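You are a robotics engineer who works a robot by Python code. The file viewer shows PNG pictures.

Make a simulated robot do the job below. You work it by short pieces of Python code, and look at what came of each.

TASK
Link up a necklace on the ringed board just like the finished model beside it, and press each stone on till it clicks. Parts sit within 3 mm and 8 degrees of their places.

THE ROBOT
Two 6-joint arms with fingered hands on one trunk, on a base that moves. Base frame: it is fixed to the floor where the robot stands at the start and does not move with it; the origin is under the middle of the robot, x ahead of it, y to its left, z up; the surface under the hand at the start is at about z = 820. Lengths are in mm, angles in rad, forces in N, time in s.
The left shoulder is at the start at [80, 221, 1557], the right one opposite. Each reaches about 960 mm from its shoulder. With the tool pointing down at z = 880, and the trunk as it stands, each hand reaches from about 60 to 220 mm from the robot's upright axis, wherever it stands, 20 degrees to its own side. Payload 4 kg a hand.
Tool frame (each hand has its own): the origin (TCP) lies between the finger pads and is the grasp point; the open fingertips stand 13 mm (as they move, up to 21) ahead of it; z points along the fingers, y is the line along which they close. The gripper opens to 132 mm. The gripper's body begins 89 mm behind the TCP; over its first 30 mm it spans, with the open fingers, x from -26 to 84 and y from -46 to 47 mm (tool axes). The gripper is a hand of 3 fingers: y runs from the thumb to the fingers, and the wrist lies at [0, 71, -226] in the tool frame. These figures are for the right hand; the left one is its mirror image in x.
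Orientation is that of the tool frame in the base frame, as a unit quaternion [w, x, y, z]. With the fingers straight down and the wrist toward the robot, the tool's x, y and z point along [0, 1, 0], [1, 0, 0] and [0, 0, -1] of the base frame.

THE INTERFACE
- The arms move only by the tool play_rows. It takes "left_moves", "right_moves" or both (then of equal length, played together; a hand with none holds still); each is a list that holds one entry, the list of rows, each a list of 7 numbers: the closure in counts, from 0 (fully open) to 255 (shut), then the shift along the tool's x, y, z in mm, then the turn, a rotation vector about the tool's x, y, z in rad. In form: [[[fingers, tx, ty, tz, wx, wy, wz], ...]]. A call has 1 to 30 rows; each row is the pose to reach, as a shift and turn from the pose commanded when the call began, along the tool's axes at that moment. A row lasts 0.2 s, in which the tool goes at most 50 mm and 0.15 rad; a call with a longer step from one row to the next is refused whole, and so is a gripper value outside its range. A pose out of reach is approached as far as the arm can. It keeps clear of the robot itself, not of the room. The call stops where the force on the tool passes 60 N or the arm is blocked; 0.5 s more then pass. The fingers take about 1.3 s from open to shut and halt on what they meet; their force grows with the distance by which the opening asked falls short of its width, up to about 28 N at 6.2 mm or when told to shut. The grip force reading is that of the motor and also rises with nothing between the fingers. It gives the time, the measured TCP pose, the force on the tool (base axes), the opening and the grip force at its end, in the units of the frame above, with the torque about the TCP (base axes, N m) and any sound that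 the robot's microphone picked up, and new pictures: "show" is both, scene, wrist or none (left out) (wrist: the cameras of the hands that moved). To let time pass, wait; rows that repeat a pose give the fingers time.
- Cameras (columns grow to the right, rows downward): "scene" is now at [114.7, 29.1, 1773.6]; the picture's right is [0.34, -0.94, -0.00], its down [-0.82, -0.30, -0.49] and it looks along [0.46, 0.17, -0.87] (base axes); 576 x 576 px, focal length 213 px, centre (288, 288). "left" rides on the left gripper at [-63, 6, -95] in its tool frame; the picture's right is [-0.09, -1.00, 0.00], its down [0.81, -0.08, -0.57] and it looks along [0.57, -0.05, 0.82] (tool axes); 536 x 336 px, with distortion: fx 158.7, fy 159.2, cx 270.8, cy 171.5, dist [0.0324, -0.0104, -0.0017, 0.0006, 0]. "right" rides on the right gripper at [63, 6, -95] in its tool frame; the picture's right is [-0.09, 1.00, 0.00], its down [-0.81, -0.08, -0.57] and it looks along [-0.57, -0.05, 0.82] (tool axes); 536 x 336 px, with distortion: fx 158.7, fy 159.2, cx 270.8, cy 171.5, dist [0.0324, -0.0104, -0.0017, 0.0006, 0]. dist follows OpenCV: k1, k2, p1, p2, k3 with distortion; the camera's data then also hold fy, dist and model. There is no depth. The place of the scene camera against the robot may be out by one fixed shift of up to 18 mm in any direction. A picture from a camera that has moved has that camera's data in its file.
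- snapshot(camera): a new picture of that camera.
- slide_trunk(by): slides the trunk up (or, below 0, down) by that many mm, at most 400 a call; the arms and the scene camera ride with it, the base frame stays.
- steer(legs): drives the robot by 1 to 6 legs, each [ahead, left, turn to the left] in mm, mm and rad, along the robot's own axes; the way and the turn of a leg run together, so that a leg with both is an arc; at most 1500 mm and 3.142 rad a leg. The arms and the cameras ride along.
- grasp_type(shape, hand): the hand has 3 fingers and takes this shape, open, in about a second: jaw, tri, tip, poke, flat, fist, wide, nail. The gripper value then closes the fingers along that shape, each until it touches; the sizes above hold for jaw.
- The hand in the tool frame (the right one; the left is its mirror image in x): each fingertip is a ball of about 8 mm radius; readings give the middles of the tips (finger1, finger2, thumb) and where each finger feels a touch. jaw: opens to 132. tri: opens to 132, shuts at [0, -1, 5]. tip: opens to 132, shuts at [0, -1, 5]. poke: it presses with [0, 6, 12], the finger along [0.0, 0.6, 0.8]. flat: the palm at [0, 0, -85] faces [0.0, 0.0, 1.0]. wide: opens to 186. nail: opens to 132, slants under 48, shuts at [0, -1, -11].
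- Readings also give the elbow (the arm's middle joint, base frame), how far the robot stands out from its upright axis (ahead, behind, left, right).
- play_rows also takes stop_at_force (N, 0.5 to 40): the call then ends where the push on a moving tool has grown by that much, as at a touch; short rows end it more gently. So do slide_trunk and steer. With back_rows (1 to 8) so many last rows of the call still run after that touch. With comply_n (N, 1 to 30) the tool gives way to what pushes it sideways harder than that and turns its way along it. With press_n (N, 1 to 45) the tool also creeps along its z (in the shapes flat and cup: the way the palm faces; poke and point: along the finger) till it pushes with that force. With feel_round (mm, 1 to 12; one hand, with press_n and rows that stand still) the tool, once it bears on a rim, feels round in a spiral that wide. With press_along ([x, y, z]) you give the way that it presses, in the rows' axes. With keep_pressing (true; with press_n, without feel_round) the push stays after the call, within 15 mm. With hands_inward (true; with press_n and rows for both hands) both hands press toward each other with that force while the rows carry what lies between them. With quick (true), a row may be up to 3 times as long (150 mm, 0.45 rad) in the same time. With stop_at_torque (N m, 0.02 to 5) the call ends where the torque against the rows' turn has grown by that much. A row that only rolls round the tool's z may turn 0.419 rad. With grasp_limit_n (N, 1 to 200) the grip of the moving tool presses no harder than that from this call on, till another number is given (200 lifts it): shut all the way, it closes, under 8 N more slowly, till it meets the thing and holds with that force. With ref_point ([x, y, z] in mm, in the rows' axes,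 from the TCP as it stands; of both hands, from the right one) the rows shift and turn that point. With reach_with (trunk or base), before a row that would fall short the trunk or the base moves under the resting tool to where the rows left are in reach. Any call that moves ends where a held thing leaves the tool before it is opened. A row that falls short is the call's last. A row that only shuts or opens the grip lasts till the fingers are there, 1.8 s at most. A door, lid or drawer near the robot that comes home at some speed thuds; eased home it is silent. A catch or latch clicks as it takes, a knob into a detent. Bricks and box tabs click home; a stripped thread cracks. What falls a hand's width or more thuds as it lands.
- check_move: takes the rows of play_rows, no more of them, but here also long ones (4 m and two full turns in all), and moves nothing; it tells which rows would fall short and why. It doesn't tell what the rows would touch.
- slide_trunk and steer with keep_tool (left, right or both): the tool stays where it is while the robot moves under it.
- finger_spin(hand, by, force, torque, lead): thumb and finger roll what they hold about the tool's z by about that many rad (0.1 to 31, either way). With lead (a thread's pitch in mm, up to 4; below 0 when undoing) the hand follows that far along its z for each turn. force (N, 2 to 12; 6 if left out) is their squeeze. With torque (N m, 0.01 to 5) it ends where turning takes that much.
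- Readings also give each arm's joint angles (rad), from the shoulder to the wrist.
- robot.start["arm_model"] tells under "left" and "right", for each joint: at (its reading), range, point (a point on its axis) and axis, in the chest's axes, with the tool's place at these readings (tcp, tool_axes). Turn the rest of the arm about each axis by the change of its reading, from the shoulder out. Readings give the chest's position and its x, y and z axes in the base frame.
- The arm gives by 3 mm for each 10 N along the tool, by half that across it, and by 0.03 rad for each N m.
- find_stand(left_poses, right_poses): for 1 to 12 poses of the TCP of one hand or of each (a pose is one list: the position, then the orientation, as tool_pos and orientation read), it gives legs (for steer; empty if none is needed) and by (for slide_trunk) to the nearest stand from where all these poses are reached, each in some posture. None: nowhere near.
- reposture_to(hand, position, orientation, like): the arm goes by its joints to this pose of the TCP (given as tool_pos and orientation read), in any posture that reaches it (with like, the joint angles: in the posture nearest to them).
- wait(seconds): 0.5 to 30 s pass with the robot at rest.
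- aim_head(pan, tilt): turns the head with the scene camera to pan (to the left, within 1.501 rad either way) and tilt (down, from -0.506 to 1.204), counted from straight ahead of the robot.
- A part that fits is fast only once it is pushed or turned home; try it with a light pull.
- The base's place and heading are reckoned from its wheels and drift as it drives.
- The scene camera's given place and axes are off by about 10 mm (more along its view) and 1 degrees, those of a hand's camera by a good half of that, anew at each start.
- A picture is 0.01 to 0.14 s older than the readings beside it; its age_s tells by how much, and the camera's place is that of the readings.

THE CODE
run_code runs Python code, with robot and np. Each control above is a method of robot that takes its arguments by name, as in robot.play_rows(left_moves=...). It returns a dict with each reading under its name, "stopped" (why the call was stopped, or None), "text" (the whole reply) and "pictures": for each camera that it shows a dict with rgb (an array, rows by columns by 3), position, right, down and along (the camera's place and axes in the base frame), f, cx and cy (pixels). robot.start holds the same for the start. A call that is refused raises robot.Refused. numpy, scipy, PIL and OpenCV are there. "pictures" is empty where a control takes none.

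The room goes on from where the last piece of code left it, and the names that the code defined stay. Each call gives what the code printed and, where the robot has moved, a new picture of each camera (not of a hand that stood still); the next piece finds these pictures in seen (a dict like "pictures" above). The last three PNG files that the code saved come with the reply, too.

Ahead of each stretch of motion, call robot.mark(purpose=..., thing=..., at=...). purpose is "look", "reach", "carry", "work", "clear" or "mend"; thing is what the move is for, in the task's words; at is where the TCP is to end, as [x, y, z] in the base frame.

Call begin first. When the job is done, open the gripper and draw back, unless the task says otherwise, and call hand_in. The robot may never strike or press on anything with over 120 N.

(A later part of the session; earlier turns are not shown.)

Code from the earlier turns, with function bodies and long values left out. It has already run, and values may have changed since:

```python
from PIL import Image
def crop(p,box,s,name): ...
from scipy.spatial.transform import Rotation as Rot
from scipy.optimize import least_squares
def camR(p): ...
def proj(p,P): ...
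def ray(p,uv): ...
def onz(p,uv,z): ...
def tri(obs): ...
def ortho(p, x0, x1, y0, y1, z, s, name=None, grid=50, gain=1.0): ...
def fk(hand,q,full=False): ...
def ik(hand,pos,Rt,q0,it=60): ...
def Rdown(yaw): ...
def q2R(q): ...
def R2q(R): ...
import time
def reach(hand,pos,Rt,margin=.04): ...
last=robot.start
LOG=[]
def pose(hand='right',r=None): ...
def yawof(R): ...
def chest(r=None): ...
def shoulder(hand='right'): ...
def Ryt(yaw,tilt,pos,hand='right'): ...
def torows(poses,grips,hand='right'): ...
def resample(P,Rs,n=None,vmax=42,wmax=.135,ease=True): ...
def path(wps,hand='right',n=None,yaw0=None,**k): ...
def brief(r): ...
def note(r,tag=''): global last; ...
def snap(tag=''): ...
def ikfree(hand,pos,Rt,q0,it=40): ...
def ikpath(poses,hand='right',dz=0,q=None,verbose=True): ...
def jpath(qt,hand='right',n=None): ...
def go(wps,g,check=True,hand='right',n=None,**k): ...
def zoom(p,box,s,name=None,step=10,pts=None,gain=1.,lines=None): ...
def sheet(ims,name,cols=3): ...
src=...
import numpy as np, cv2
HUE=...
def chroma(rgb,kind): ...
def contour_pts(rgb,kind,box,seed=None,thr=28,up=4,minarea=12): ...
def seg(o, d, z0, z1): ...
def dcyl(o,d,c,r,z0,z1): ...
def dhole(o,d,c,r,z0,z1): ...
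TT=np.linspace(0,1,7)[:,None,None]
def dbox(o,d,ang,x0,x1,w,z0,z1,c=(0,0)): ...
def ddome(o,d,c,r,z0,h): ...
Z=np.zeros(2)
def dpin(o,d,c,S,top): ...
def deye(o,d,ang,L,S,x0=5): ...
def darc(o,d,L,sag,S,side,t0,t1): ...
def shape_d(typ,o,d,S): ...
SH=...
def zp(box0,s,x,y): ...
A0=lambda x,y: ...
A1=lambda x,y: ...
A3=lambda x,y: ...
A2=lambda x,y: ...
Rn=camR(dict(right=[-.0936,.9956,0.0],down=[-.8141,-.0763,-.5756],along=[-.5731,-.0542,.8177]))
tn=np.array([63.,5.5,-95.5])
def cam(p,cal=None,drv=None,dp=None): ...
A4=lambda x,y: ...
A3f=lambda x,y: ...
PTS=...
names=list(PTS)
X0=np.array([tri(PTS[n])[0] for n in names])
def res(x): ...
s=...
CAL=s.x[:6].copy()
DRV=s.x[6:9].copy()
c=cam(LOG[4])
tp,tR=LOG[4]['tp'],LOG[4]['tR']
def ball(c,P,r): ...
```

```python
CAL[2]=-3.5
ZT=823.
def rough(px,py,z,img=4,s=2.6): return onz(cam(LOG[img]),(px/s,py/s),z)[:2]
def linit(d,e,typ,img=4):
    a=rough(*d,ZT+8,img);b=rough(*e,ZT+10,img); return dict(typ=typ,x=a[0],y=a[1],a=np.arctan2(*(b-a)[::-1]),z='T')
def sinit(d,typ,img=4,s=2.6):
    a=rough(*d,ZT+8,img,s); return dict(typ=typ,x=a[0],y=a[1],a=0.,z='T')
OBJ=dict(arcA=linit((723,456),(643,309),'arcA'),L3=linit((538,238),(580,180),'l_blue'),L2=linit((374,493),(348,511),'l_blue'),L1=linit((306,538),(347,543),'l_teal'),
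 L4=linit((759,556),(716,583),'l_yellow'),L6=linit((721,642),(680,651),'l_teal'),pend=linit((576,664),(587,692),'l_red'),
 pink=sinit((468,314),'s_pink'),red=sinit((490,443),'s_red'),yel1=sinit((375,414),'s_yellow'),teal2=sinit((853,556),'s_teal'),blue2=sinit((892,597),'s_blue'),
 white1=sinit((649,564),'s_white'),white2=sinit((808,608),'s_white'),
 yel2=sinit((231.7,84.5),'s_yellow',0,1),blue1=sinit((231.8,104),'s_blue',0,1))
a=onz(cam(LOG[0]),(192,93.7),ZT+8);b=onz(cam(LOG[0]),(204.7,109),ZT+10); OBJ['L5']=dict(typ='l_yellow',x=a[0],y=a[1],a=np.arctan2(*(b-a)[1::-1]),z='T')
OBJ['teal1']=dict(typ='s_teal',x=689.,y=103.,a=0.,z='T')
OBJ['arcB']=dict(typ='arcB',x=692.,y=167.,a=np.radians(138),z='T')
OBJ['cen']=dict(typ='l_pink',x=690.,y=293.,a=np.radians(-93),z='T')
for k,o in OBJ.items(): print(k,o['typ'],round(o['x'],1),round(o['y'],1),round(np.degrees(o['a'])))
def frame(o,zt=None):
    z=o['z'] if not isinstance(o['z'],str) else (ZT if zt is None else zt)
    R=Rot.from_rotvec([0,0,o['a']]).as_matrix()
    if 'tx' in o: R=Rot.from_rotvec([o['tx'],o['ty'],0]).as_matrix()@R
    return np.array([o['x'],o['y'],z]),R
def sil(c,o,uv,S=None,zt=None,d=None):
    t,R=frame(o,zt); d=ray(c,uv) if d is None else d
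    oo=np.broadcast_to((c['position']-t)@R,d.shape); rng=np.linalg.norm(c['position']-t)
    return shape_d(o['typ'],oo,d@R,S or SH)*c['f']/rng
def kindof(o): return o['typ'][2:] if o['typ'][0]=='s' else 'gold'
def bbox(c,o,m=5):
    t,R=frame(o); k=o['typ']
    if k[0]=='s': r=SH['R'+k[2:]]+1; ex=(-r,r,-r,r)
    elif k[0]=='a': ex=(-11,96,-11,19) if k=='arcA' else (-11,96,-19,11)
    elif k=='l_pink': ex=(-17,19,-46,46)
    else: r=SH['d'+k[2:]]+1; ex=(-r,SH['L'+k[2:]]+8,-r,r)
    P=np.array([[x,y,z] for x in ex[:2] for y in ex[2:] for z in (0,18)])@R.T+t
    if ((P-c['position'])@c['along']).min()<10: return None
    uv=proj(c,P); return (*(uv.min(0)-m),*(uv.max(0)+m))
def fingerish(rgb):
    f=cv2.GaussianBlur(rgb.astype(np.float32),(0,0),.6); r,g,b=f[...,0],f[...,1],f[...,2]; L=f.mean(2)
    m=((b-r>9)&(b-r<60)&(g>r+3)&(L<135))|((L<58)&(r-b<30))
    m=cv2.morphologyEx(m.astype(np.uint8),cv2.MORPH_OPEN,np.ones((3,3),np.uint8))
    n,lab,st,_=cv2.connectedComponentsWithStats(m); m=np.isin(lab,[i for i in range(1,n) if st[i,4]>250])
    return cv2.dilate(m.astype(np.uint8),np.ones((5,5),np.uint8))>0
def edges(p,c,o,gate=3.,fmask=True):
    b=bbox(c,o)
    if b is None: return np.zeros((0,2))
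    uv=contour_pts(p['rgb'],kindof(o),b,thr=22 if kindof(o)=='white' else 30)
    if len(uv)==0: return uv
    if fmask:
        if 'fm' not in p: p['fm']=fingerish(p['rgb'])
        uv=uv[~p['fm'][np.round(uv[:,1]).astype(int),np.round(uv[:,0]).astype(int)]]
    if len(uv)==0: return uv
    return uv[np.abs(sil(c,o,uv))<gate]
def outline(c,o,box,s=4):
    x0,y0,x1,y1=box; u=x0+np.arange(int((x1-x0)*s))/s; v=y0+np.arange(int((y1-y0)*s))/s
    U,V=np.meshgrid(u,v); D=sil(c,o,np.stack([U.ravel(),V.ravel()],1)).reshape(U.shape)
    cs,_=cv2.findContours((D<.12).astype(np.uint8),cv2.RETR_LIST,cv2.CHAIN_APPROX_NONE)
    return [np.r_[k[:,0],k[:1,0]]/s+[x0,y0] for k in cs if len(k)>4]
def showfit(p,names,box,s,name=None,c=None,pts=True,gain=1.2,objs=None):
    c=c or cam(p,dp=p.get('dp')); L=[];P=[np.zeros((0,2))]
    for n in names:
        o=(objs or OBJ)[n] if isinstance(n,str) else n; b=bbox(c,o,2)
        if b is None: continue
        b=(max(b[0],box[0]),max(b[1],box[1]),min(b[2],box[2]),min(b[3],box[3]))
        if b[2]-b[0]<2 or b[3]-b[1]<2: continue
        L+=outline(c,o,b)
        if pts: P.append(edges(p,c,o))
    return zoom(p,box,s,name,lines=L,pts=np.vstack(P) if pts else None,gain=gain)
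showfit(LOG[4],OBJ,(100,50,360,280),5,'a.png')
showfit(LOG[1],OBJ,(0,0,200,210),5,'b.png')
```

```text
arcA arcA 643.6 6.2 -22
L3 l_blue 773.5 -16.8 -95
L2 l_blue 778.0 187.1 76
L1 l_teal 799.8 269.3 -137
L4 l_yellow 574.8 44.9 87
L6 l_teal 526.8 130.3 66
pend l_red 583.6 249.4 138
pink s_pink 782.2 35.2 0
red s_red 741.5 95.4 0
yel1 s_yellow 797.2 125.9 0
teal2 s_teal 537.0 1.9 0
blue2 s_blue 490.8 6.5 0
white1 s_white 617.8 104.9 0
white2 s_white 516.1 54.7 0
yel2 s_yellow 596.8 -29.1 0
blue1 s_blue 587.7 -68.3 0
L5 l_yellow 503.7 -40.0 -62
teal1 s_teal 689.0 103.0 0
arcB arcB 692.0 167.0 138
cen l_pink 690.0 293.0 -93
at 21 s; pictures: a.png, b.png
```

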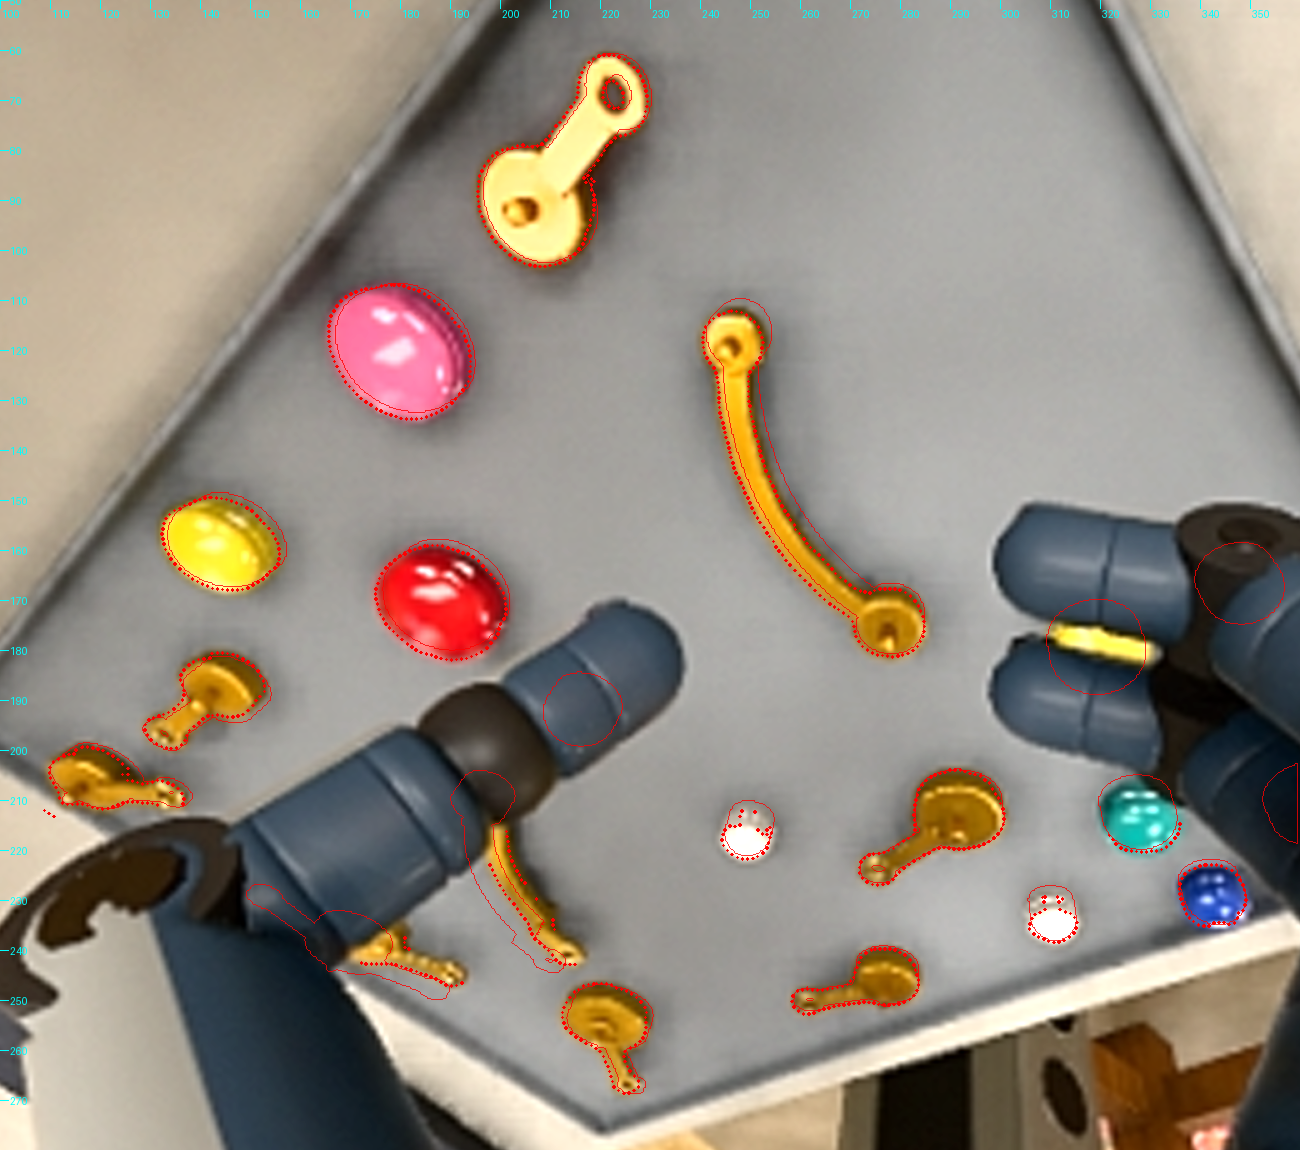

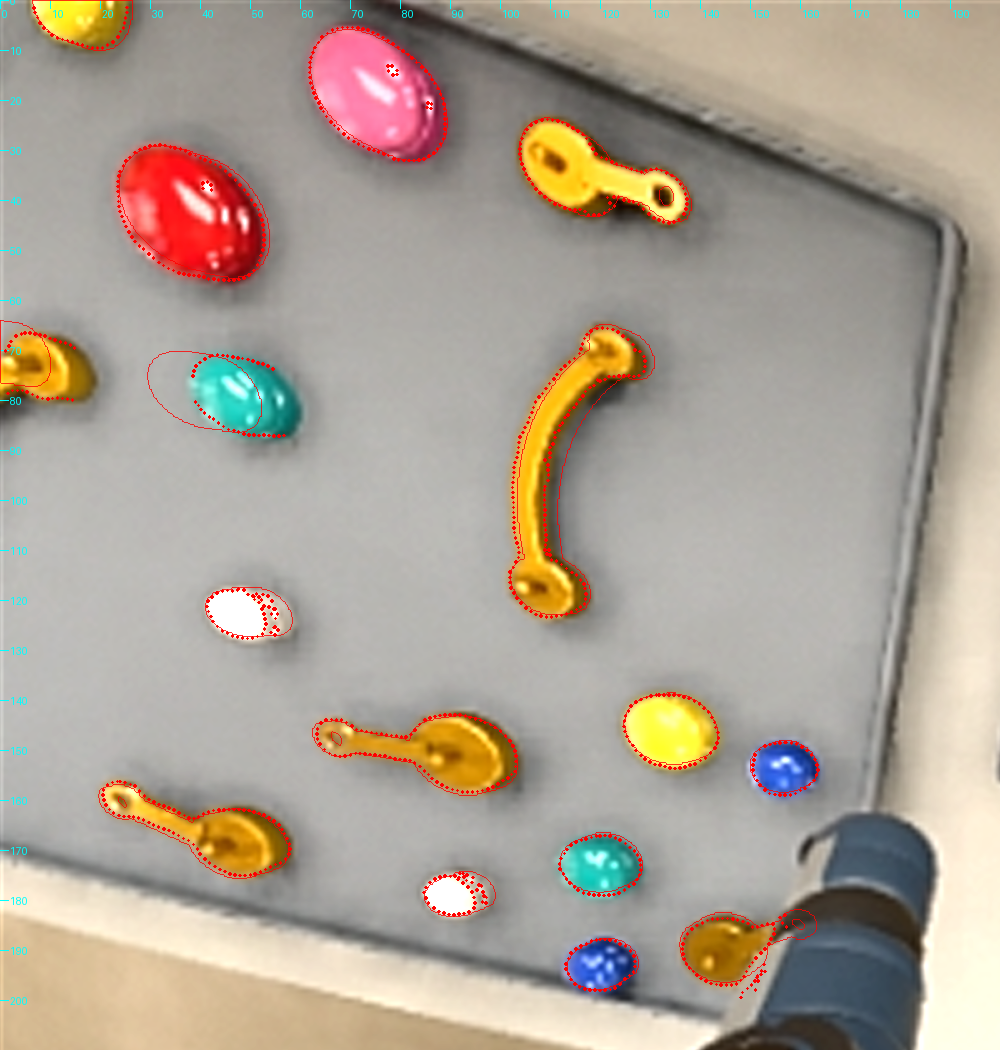

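```python
def chroma(rgb,kind):
    f=rgb.astype(np.float32)
    if kind=='white': return f.mean(2)
    return (f@np.array(HUE[kind],np.float32))*170/(f.mean(2)+60)
OBJ['teal1'].update(x=690,y=88); OBJ['arcB'].update(x=688,y=152); OBJ['cen'].update(x=684,y=272)
SH.update(sag=14.5,Larc=86)
SH0=dict(SH)
TIPOBS=[(4,0,(311.3,163)),(4,1,(309,189.3))]
def bundle(views,skeys,fitcal=True,gate=2.5,dpsig=None,tips=True,verbose=True,zprior=None):
    """views: list of (picture, [object names])"""
    global CAL,DRV,ZT
    obs=[]
    for vi,(p,ns) in enumerate(views):
        c=cam(p,dp=p.get('dp'))
        for n in ns:
            if OBJ[n]['typ']=='s_white': continue
            uv=edges(p,c,OBJ[n],gate)
            if len(uv)>12:
                if len(uv)>70: uv=uv[np.linspace(0,len(uv)-1,70).astype(int)]
                q=dict(p); q.update(right=[1,0,0],down=[0,1,0],along=[0,0,1]); obs.append((vi,n,ray(q,uv)))
    ns=sorted({o[1] for o in obs}); ns_i={n:i for i,n in enumerate(ns)}
    i0=10; i1=i0+len(skeys); i2=i1+3*len(ns); nv=len(views) if dpsig else 0
    x0=np.r_[CAL,DRV,ZT,[SH[k] for k in skeys],np.ravel([[OBJ[n][k] for k in 'xya'] for n in ns]),np.ravel([v[0].get('dp',np.zeros(6)) for v in views]) if nv else []]
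    sc=np.r_[1,1,1,.005,.005,.005,1,1,.005,1,[.02 if k=='apink' else 1 for k in skeys],np.tile([1,1,.02],len(ns)),np.tile([1,1,1,.005,.005,.005],nv)]
    pm=x0.copy(); ps=sc*30; ps[:6]=[6,6,6,.02,.02,.02]; pm[:6]=0
    if not fitcal: pm[:10]=x0[:10]; ps[:10]=sc[:10]*.002
    if zprior: pm[9],ps[9]=zprior
    pm[i0:i1]=[SH0[k] for k in skeys]; ps[i0:i1]=sc[i0:i1]*1.
    if nv: pm[i2:]=0; ps[i2:]=np.tile([dpsig[0]]*3+[dpsig[1]]*3,nv)
    def rob(r,s=.4): return np.sign(r)*np.sqrt(np.log1p((r/s)**2))*.6
    def cams(x): return [cam(v[0],x[:6],x[6:9],x[i2+6*i:i2+6*i+6] if nv else None) for i,v in enumerate(views)]
    def one(x,cs,S,ob):
        vi,n,dc=ob; j=i1+3*ns_i[n]; o=dict(OBJ[n]); o.update(x=x[j],y=x[j+1],a=x[j+2]); c=cs[vi]
        return sil(c,o,None,S,x[9],dc@np.array([c['right'],c['down'],c['along']]))
    def tipres(x):
        out=[]
        for li,ti,uv in TIPOBS:
            c=cam(LOG[li],x[:6],np.zeros(3)); Rt=camR(LOG[li]).T@Rn; tp=LOG[li]['position']-Rt@tn
            out.append((proj(c,tp+Rt@LOG[li]['tips'][ti])-uv)/(.8 if tips else 1e3))
        return np.concatenate(out)
    x=x0.copy(); sizes=np.cumsum([0]+[len(o[2]) for o in obs])
    for it in range(9):
        S=dict(SH); S.update(zip(skeys,x[i0:i1])); cs=cams(x)
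        r=[one(x,cs,S,ob) for ob in obs]; R0=np.concatenate(r); J=np.zeros((len(R0),len(x))); t0=tipres(x); Jt=np.zeros((len(t0),len(x)))
        for j in range(len(x)):
            y=x.copy(); h=sc[j]*.03; y[j]+=h
            if j<i1: sel=range(len(obs))
            elif j<i2: sel=[k for k,ob in enumerate(obs) if ns_i[ob[1]]==(j-i1)//3]
            else: sel=[k for k,ob in enumerate(obs) if ob[0]==(j-i2)//6]
            S2=dict(SH); S2.update(zip(skeys,y[i0:i1])); c2=cams(y) if (j<9 or j>=i2) else cs
            for k in sel: J[sizes[k]:sizes[k+1],j]=(one(y,c2,S2,obs[k])-r[k])/h
            if j<6: Jt[:,j]=(tipres(y)-t0)/h
        s=.8 if it<3 else .4; w=1/(1+(R0/s)**2)/.6**2
        H=(J*w[:,None]).T@J+np.diag(1/ps**2)+Jt.T@Jt; g=J.T@(w*R0)+(x-pm)/ps**2+Jt.T@t0
        x=x-np.linalg.solve(H,g)
    CAL=x[:6].copy();DRV=x[6:9].copy();ZT=x[9]; SH.update(zip(skeys,map(float,x[i0:i1])))
    for n in ns: OBJ[n].update(zip('xya',x[i1+3*ns_i[n]:i1+3*ns_i[n]+3]))
    for i in range(nv): views[i][0]['dp']=x[i2+6*i:i2+6*i+6].copy()
    if verbose:
        sd=np.sqrt(np.diag(np.linalg.inv(H)))
        print('med res %.3f'%np.median(np.abs(R0)),'CAL',CAL[:3],CAL[3:].round(4).tolist(),'sd',sd[:3],sd[3:6].round(4).tolist(),'DRV',DRV.round(3).tolist(),'ZT %.2f+-%.2f'%(ZT,sd[9]),'tips',t0)
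        print({k:round(SH[k],2) for k in skeys})
        if nv: print(np.array([v[0]['dp']*[1,1,1,1e3,1e3,1e3] for v in views]))
SK=[k for k in SH if k not in('Rwhite','Dwhite','rp','Hk')]
V=[(p,list(OBJ)) for p in LOG]
t0=time.time()
bundle(V,SK,gate=4);bundle(V,SK);print(time.time()-t0)
for k,o in OBJ.items(): print(k,o['typ'],round(o['x'],1),round(o['y'],1),round(np.degrees(o['a']),1))
showfit(LOG[4],OBJ,(100,50,360,280),5,'a.png')
showfit(LOG[1],OBJ,(0,0,200,210),5,'b.png')
```

```text
med res 0.174 CAL [ 7.93  1.25 -2.5 ] [0.0076, -0.0219, 0.0127] sd [0.21 0.18 0.62] [0.0007, 0.0005, 0.0007] DRV [-4.562, -3.502, -0.009] ZT 822.97+-0.71 tips [-0.24  1.09 -0.88  0.97]
{'Hd': 6.88, 'Hp': 16.79, 'za': 7.43, 'ta': 1.61, 'wa': 9.96, 'ro': 6.89, 'ri': 2.09, 'Larc': 85.98, 'sag': 13.66, 'wb': 7.53, 'zb0': 1.98, 'zb1': 6.57, 'cut': 12.33, 'dwhite': 9.84, 'dknob': 7.42, 'dblue': 11.72, 'dteal': 12.71, 'dyellow': 14.46, 'dpink': 16.01, 'dred': 18.47, 'Lblue': 31.52, 'Lteal': 33.18, 'Lyellow': 36.83, 'Lpink': 39.51, 'Lred': 43.94, 'apink': 1.3, 'hs': 7.49, 'gs': -2.23, 'Rblue': 9.99, 'Rteal': 11.51, 'Ryellow': 14.1, 'Rpink': 15.79, 'Rred': 17.27, 'Dblue': 8.13, 'Dteal': 8.61, 'Dyellow': 9.36, 'Dpink': 9.81, 'Dred': 10.65}
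med res 0.170 CAL [ 7.85  1.19 -2.54] [0.0072, -0.022, 0.0126] sd [0.2  0.13 0.59] [0.0005, 0.0005, 0.0007] DRV [-4.568, -3.492, -0.009] ZT 822.93+-0.70 tips [-0.17  1.08 -0.82  1.  ]
{'Hd': 6.91, 'Hp': 16.74, 'za': 7.34, 'ta': 1.8, 'wa': 9.84, 'ro': 6.9, 'ri': 2.09, 'Larc': 86.0, 'sag': 13.64, 'wb': 7.55, 'zb0': 2.03, 'zb1': 6.57, 'cut': 12.48, 'dwhite': 9.82, 'dknob': 7.43, 'dblue': 11.7, 'dteal': 12.68, 'dyellow': 14.43, 'dpink': 15.95, 'dred': 18.45, 'Lblue': 31.44, 'Lteal': 33.09, 'Lyellow': 36.81, 'Lpink': 39.81, 'Lred': 43.96, 'apink': 1.3, 'hs': 7.48, 'gs': -2.26, 'Rblue': 10.01, 'Rteal': 11.53, 'Ryellow': 14.11, 'Rpink': 15.8, 'Rred': 17.29, 'Dblue': 8.17, 'Dteal': 8.61, 'Dyellow': 9.35, 'Dpink': 9.87, 'Dred': 10.58}
30.739352464675903
arcA arcA 643.2 6.6 -20.7
L3 l_blue 774.3 -15.5 -95.7
L2 l_blue 779.7 186.4 79.0
L1 l_teal 800.3 272.9 -136.5
L4 l_yellow 575.5 44.3 88.6
L6 l_teal 526.7 130.1 66.4
pend l_red 584.8 249.5 138.0
pink s_pink 783.1 37.4 -0.0
red s_red 740.8 99.2 0.0
yel1 s_yellow 798.4 129.8 -0.0
teal2 s_teal 535.5 1.4 0.0
blue2 s_blue 489.6 6.5 0.0
white1 s_white 617.8 104.9 0.0
white2 s_white 516.1 54.7 0.0
yel2 s_yellow 596.0 -29.6 -0.0
blue1 s_blue 587.2 -69.1 0.0
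L5 l_yellow 502.5 -41.3 -59.1
teal1 s_teal 689.3 92.5 -0.0
arcB arcB 688.7 154.9 137.4
cen l_pink 686.9 282.3 -81.7
at 21 s; pictures: a.png, b.png
```

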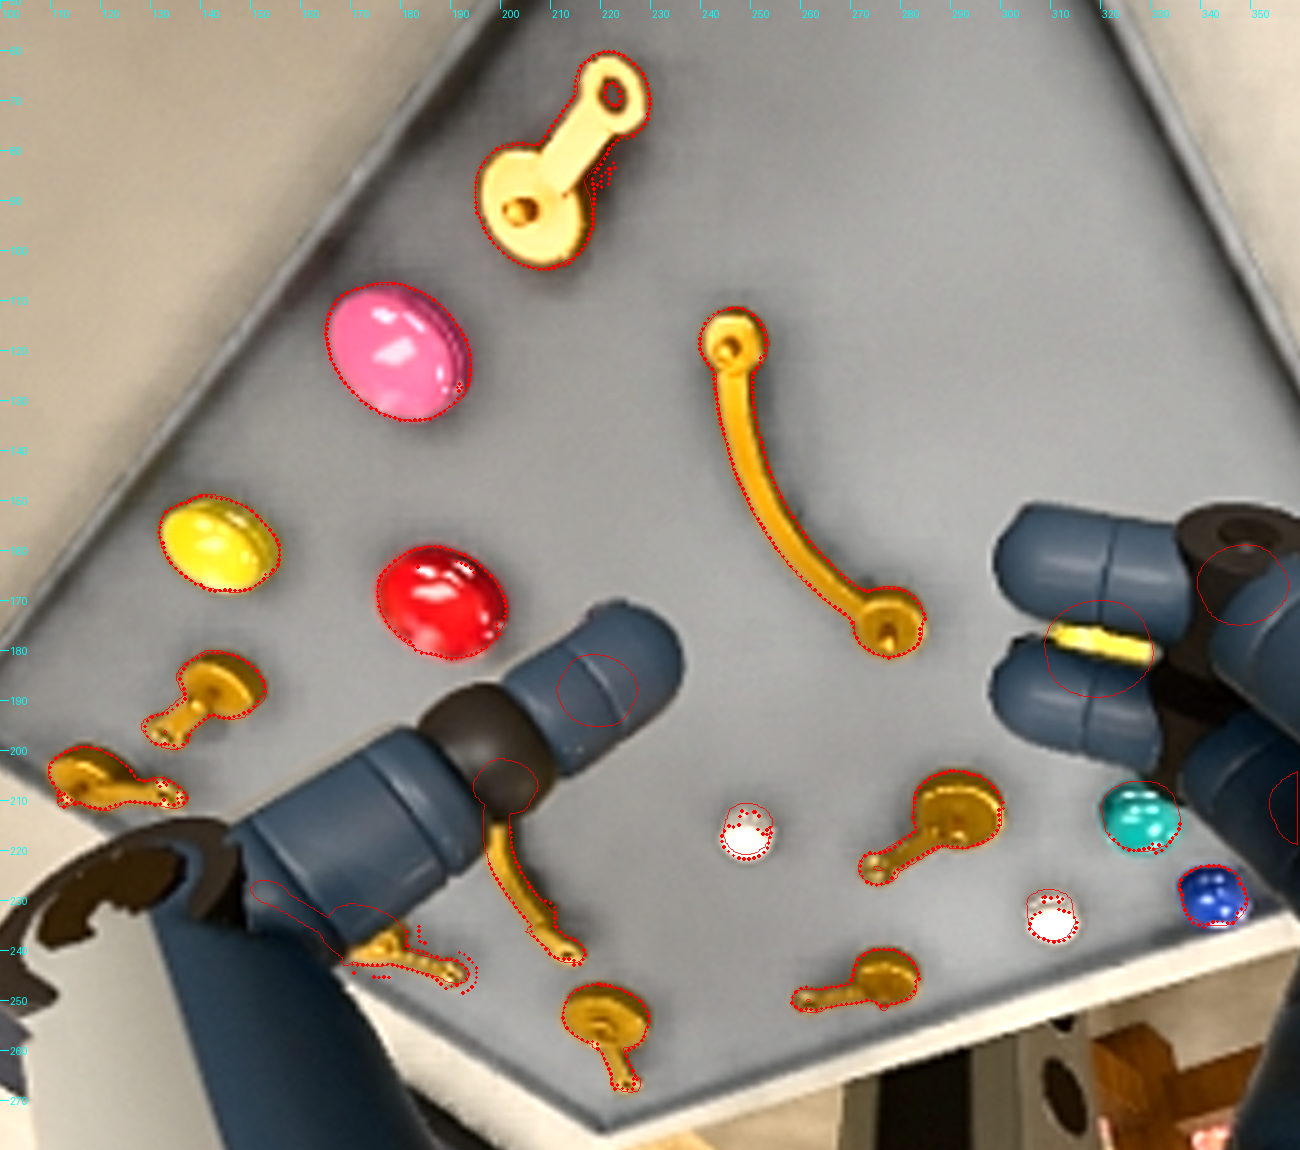

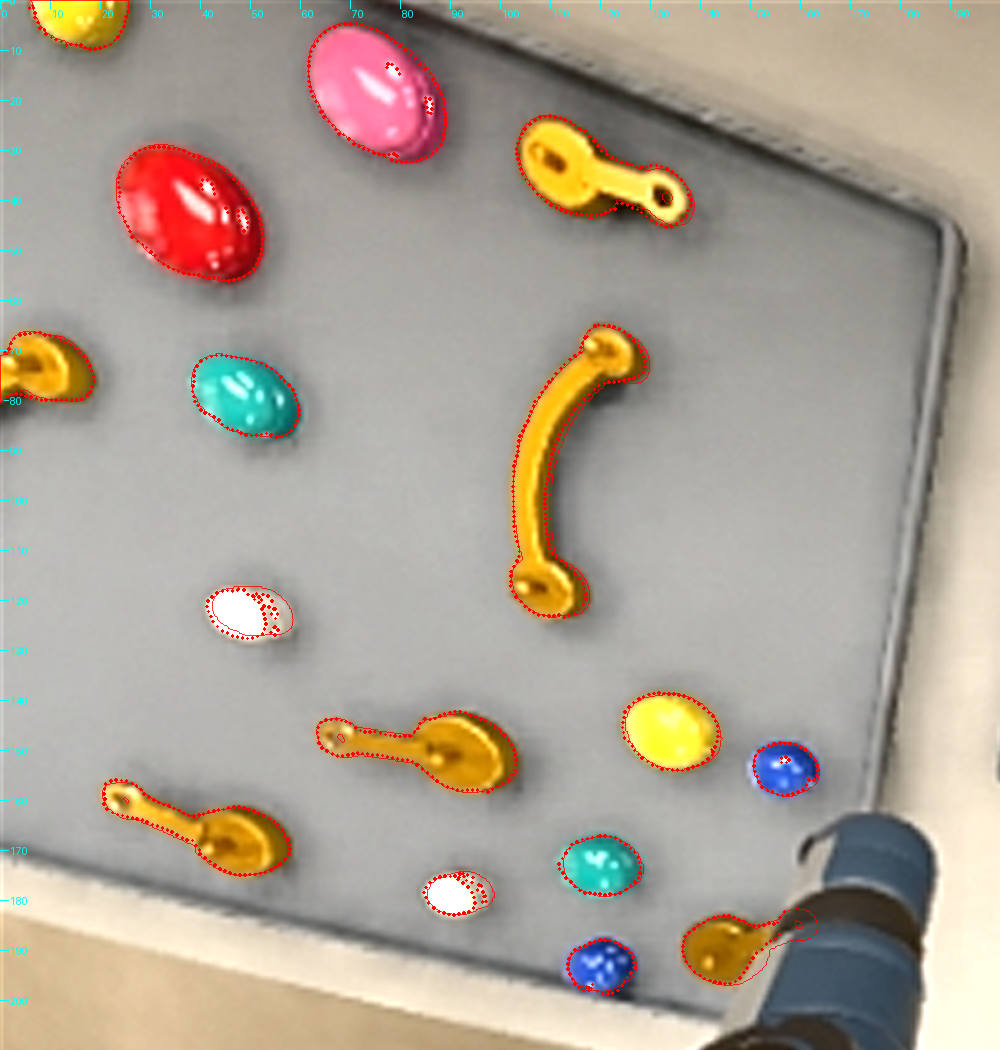

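```python
print(LOG[2]['position']-LOG[1]['position'],(Rot.from_matrix(camR(LOG[2]).T@camR(LOG[1])).as_rotvec()*1e3))
print(LOG[2]['tp']-LOG[1]['tp'],(Rot.from_matrix(LOG[2]['tR']@LOG[1]['tR'].T).as_rotvec()*1e3))
for i in range(3):
    q=robot.snapshot(camera='right'); print(q['pictures']['right']['position'],q['pictures']['right']['along'].tolist(),q.get('right_tool_pos'),q.get('right_force'),q.get('clock'))
print(LOG[4]['position'],seen['right']['position'])
for p in LOG: print(p['tR'].T@(p['position']-p['tp']),Rot.from_matrix((camR(p)@p['tR']).T@Rn).as_rotvec()*1e3)
import copy
keep=(CAL.copy(),DRV.copy(),ZT,dict(SH),copy.deepcopy(OBJ))
bundle(V,SK,dpsig=(.5,.002))
CAL,DRV,ZT,SH,OBJ=keep
for p in LOG: p.pop('dp',None)
```

```text
[  -0.4   -0.5 -139. ] [-2.13  0.61  0.96]
[  -0.8   -1.  -139.3] [ 0.26 -1.96  0.06]
[ 717.2  -86.1 1014. ] [-0.2786, 0.4632, -0.8413] None None None
[ 717.2  -86.1 1014. ] [-0.2786, 0.4632, -0.8413] None None None
[ 717.2  -86.1 1014. ] [-0.2786, 0.4632, -0.8413] None None None
[ 717.2  -86.1 1014. ] [ 717.2  -86.1 1014. ]
[ 62.16   4.59 -96.41] [ 1.84 -0.54  1.04]
[ 63.1    5.35 -95.56] [0.13 1.78 0.31]
[ 63.87   5.01 -95.62] [-1.15 -1.21 -1.3 ]
[ 61.65   4.96 -95.59] [ 0.09  1.26 -1.25]
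[ 62.61   5.98 -95.01] [-0.43  2.36  0.87]
med res 0.144 CAL [ 7.21  1.83 -2.36] [0.0076, -0.0161, 0.0089] sd [0.6  0.4  0.89] [0.0014, 0.0017, 0.0028] DRV [-5.078, -3.174, -0.009] ZT 823.64+-1.28 tips [-0.01 -0.07 -0.44  0.12]
{'Hd': 6.89, 'Hp': 16.64, 'za': 7.22, 'ta': 1.85, 'wa': 9.78, 'ro': 6.87, 'ri': 2.09, 'Larc': 86.12, 'sag': 13.48, 'wb': 7.58, 'zb0': 2.21, 'zb1': 6.5, 'cut': 12.1, 'dwhite': 9.74, 'dknob': 7.31, 'dblue': 11.75, 'dteal': 12.73, 'dyellow': 14.4, 'dpink': 15.97, 'dred': 18.55, 'Lblue': 31.37, 'Lteal': 33.31, 'Lyellow': 36.85, 'Lpink': 39.64, 'Lred': 43.73, 'apink': 1.3, 'hs': 7.42, 'gs': -2.18, 'Rblue': 9.98, 'Rteal': 11.51, 'Ryellow': 14.11, 'Rpink': 15.81, 'Rred': 17.29, 'Dblue': 8.37, 'Dteal': 8.65, 'Dyellow': 9.49, 'Dpink': 9.66, 'Dred': 10.58}
[[ 0.09  0.34 -0.64 -2.48  0.86 -0.76]
 [-0.16 -0.56  0.05  0.62 -0.88  0.08]
 [-0.15  0.07  0.06 -1.53 -0.02 -0.48]
 [ 0.22  0.15  0.07 -0.2  -0.24  0.21]
 [ 0.01  0.01  0.44 -0.51 -1.65  0.04]]
at 21 s; pictures: none, as the robot has not moved
```

```python
tn=np.array([62.7,5.5,-95.4])
def fuse(p):
    """mean of the tool reading and the pose that the camera data imply"""
    if 'raw' not in p: p['raw']={k:np.array(p[k]) for k in('position','right','down','along')}
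    Rt=camR(p['raw']).T@Rn; t=p['raw']['position']-Rt@tn
    R=Rot.from_matrix(np.array([Rt,p['tR']])).mean().as_matrix()
    t=(p['raw']['position']-R@tn+p['tp'])/2
    p['T']=(t,R); Rc=Rn@R.T; p.update(position=t+R@tn,right=Rc[0],down=Rc[1],along=Rc[2])
for p in LOG: fuse(p)
NOW=None
def snap(tag=''):
    global NOW
    r=robot.snapshot(camera='right'); p=dict(r['pictures']['right'])
    p['tp']=np.array(last['right_tool_pos'],float); p['tR']=q2R(last['right_orientation']); p['tag']=tag; p['tips']=np.array(last['right_fingertips']); fuse(p); LOG.append(p); NOW=(last,p['T']); return p
NOW=(last,LOG[-1]['T'])
def pose(hand='right',r=None):
    r=r or last
    if hand=='right' and NOW is not None and NOW[0] is r: return NOW[1]
    return np.array(r[hand+'_tool_pos'],float), q2R(r[hand+'_orientation'])
def cnt(gap): return (132-gap)/132*255
def arcpoint(o,s):
    L,sag=SH['Larc'],SH['sag']; R=(L*L/4+sag*sag)/(2*sag); side=1 if o['typ']=='arcA' else -1; th=s/R
    loc=np.array([L/2+(R-.5)*np.sin(th),side*(sag-R+(R-.5)*np.cos(th)),0]); t,Q=frame(o)
    return t+Q@loc, np.degrees(o['a']-side*th)
bundle(V,SK,dpsig=(.3,.001))
g,tang=arcpoint(OBJ['arcA'],12); print(g,tang)
robot.mark(purpose='reach',thing='first arc link',at=list(g+[0,0,4]))
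r=go([(g+[0,0,30],tang-90,0)],cnt(21))
p=snap('arcA hover'); print(r['right_fingertips'])
showfit(p,['arcA','L3'],(170,30,370,250),5,'a.png')
```

```text
med res 0.143 CAL [ 7.2   1.91 -2.02] [0.0076, -0.0154, 0.0081] sd [0.43 0.33 0.74] [0.0011, 0.0012, 0.0019] DRV [-5.095, -2.526, -0.008] ZT 823.49+-1.00 tips [ 0.19 -0.15 -0.23  0.22]
{'Hd': 6.9, 'Hp': 16.61, 'za': 7.2, 'ta': 1.91, 'wa': 9.75, 'ro': 6.85, 'ri': 2.07, 'Larc': 86.02, 'sag': 13.47, 'wb': 7.56, 'zb0': 2.22, 'zb1': 6.53, 'cut': 11.99, 'dwhite': 9.72, 'dknob': 7.3, 'dblue': 11.73, 'dteal': 12.71, 'dyellow': 14.38, 'dpink': 16.0, 'dred': 18.54, 'Lblue': 31.37, 'Lteal': 33.28, 'Lyellow': 36.82, 'Lpink': 39.62, 'Lred': 43.68, 'apink': 1.3, 'hs': 7.43, 'gs': -2.2, 'Rblue': 9.97, 'Rteal': 11.49, 'Ryellow': 14.1, 'Rpink': 15.79, 'Rred': 17.27, 'Dblue': 8.31, 'Dteal': 8.64, 'Dyellow': 9.49, 'Dpink': 9.69, 'Dred': 10.61}
[[-0.04  0.14 -0.28 -0.69 -0.09 -0.18]
 [-0.03 -0.38 -0.06  0.94 -0.14  0.16]
 [-0.06  0.1   0.13 -0.82 -0.13 -0.09]
 [ 0.13  0.14  0.06 -0.17  0.32  0.02]
 [-0.   -0.01  0.13 -0.03 -0.66 -0.01]]
[698.93  -0.65 823.49] -30.19063374818495
ik err max 0.2 qmin [ 0.71  0.31  0.    1.37  0.7  -1.81  1.5 ] qmax [ 0.81  0.33  0.    1.52  0.81 -1.8   1.65] end [ 0.71  0.33  0.    1.37  0.7  -1.8   1.5 ]
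t 23.2 stop None | pos [698.8   2.1 855. ] yaw -120.3 z [-0.  0. -1.] F [0.5, 0.7, 0.6] gap 20.4 grip 0.1 {}
[[12.0, 19.4, -11.0], [-11.8, 18.4, -11.4], [-0.3, -18.5, -11.7]]
at 23 s; pictures: scene, right, a.png
```

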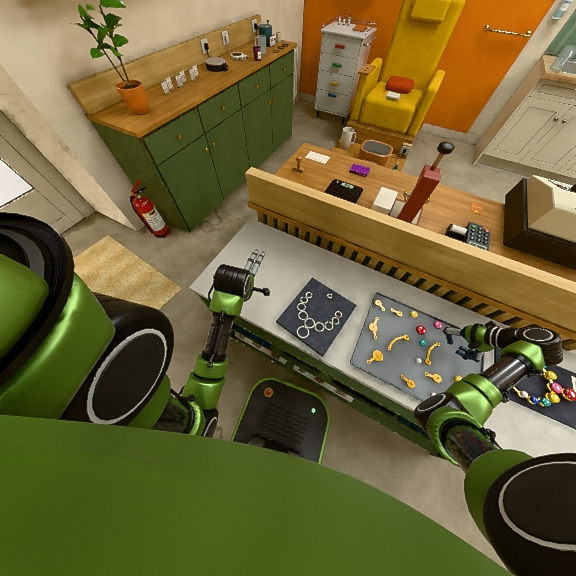

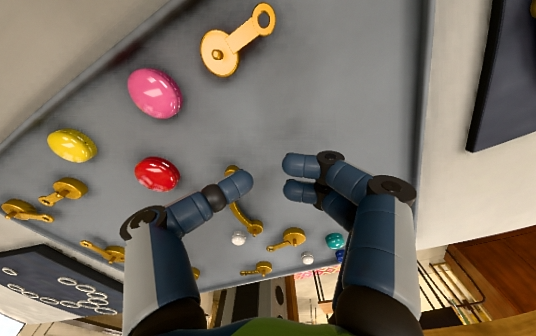

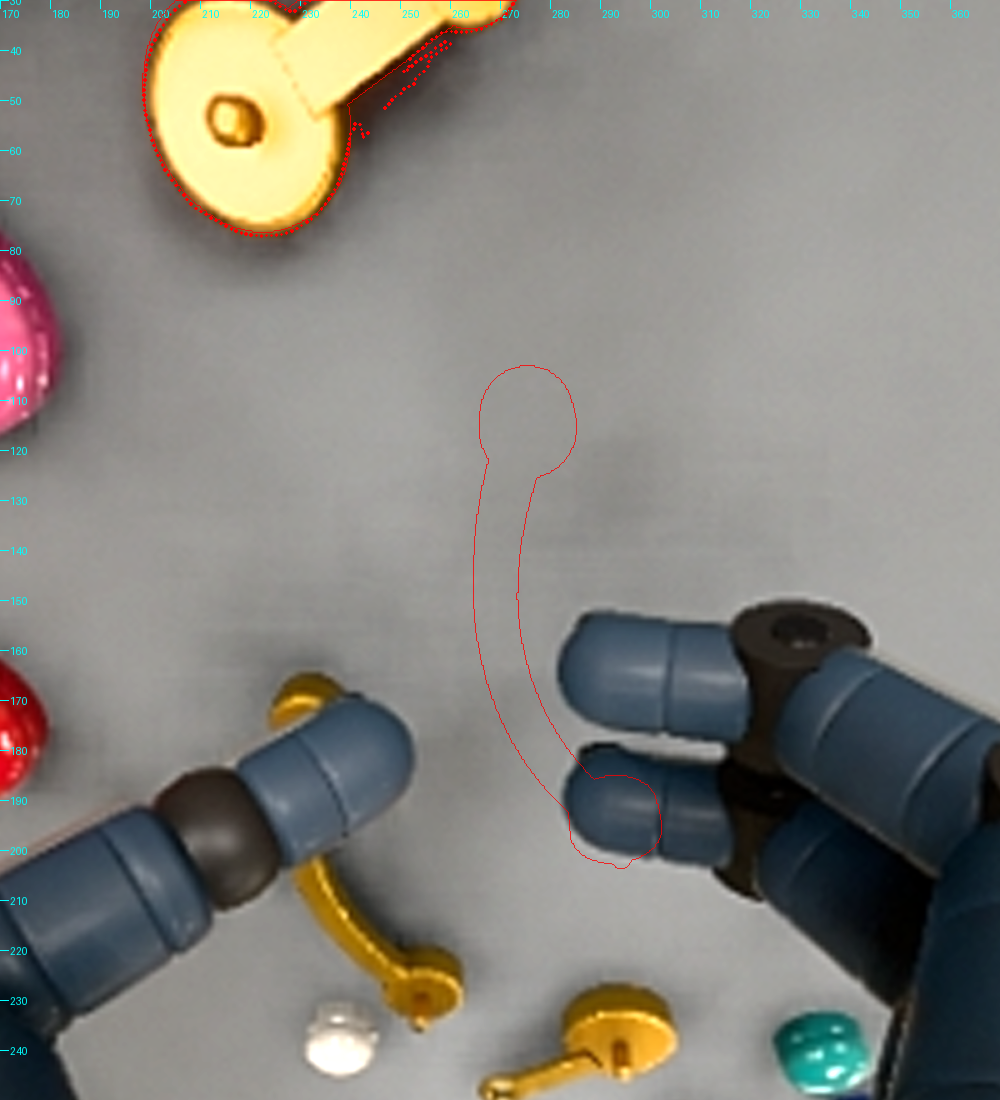

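```python
print(last['text'])
def fitobj(o,ps,gates=(4,2,1.5),free='xya',sig=None,verbose=True):
    o=dict(o); ps=ps if isinstance(ps,list) else [ps]
    for gate in gates:
        ob=[]
        for p in ps:
            c=cam(p,dp=p.get('dp')); uv=edges(p,c,o,gate)
            if len(uv): ob.append((c,ray(c,uv)))
        keys=[dict(x='x',y='y',a='a',z='z',u='tx',v='ty')[k] for k in free]
        def f(x):
            q=dict(o); q.update(zip(keys,x)); return np.concatenate([sil(c,q,None,d=d) for c,d in ob])
        x0=np.array([o[k] for k in keys],float)
        s=least_squares(f,x0,loss='cauchy',f_scale=gate/4,x_scale=[1 if k in'xyz' else .03 for k in keys],diff_step=None)
        o.update(zip(keys,map(float,s.x)))
    if verbose: print(o['typ'],{k:round(np.degrees(o[k]) if k in('a','tx','ty') else o[k],2) for k in keys},'n',len(s.fun),'med %.2f'%np.median(np.abs(s.fun)))
    return o
p=LOG[-1]; c=cam(p)
a=onz(c,(254.7,229),ZT+7); print(a,onz(c,(231,169.5),ZT+3))
b=onz(c,(231,169.5),ZT+3)
o=dict(OBJ['arcA']); o.update(x=a[0],y=a[1],a=np.arctan2(b[1]-a[1],b[0]-a[0]))
o=fitobj(o,p); OLD_A=OBJ['arcA']; OBJ['arcA']=o
showfit(p,OBJ,(0,0,360,290),4,'a.png',pts=False)
ortho(seen['scene'],450,900,-200,700,826,1.6,'b.png')
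```

```text
clock: 23.2
left_tool_pos: [687.2, 755.8, 979.1]
left_orientation: [0.29, 0.631, 0.617, 0.369]
left_force: [-0.5, 0.8, 0.4]
left_moment: [0.01, -0.01, -0.01]
left_finger_gap: 131.7
left_grasp_force: 0.0
left_shape: jaw
left_fingertips: [[-12.1, 73.7, 5.3], [11.5, 74.1, 4.9], [-0.4, -74.2, 3.9]]
left_joint angles: [0.091, -0.321, 0.0, 2.347, -0.094, -1.744, -0.08]
left_elbow: [212.2, 708.3, 1049.2]
right_tool_pos: [698.8, 2.1, 855.0]
right_orientation: [0.0, 0.965, -0.261, -0.001]
right_force: [0.5, 0.7, 0.6]
right_moment: [0.01, -0.01, 0.0]
right_finger_gap: 20.4
right_grasp_force: 0.1
right_shape: nail
right_fingertips: [[12.0, 19.4, -11.0], [-11.8, 18.4, -11.4], [-0.3, -18.5, -11.7]]
right_joint angles: [0.707, 0.325, 0.0, 1.381, 0.703, -1.805, 1.504]
right_elbow: [407.0, 171.7, 1073.1]
right joints allow a turn about the tool's z of: [1.396, -0.349]
trunk travel left (down, up): [-669.0, 171.0]
robot x, y, heading: [213.3, 493.0, -0.025]
stands out: [575.0, 290.0, 298.0, 613.0]
chest position: [216.6, 495.9, 1416.7]
chest axes: [[0.9998, -0.021, -0.0016], [0.021, 0.9998, 0.0007], [0.0016, -0.0008, 1.0]]
head pan, tilt: [0.349, 1.054]
[622.15  76.42 830.49] [705.31  40.47 826.49]
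arcA {'x': 622.5, 'y': 76.81, 'a': np.float64(-23.69)} n 104 med 0.16
at 23 s; pictures: a.png, b.png
```

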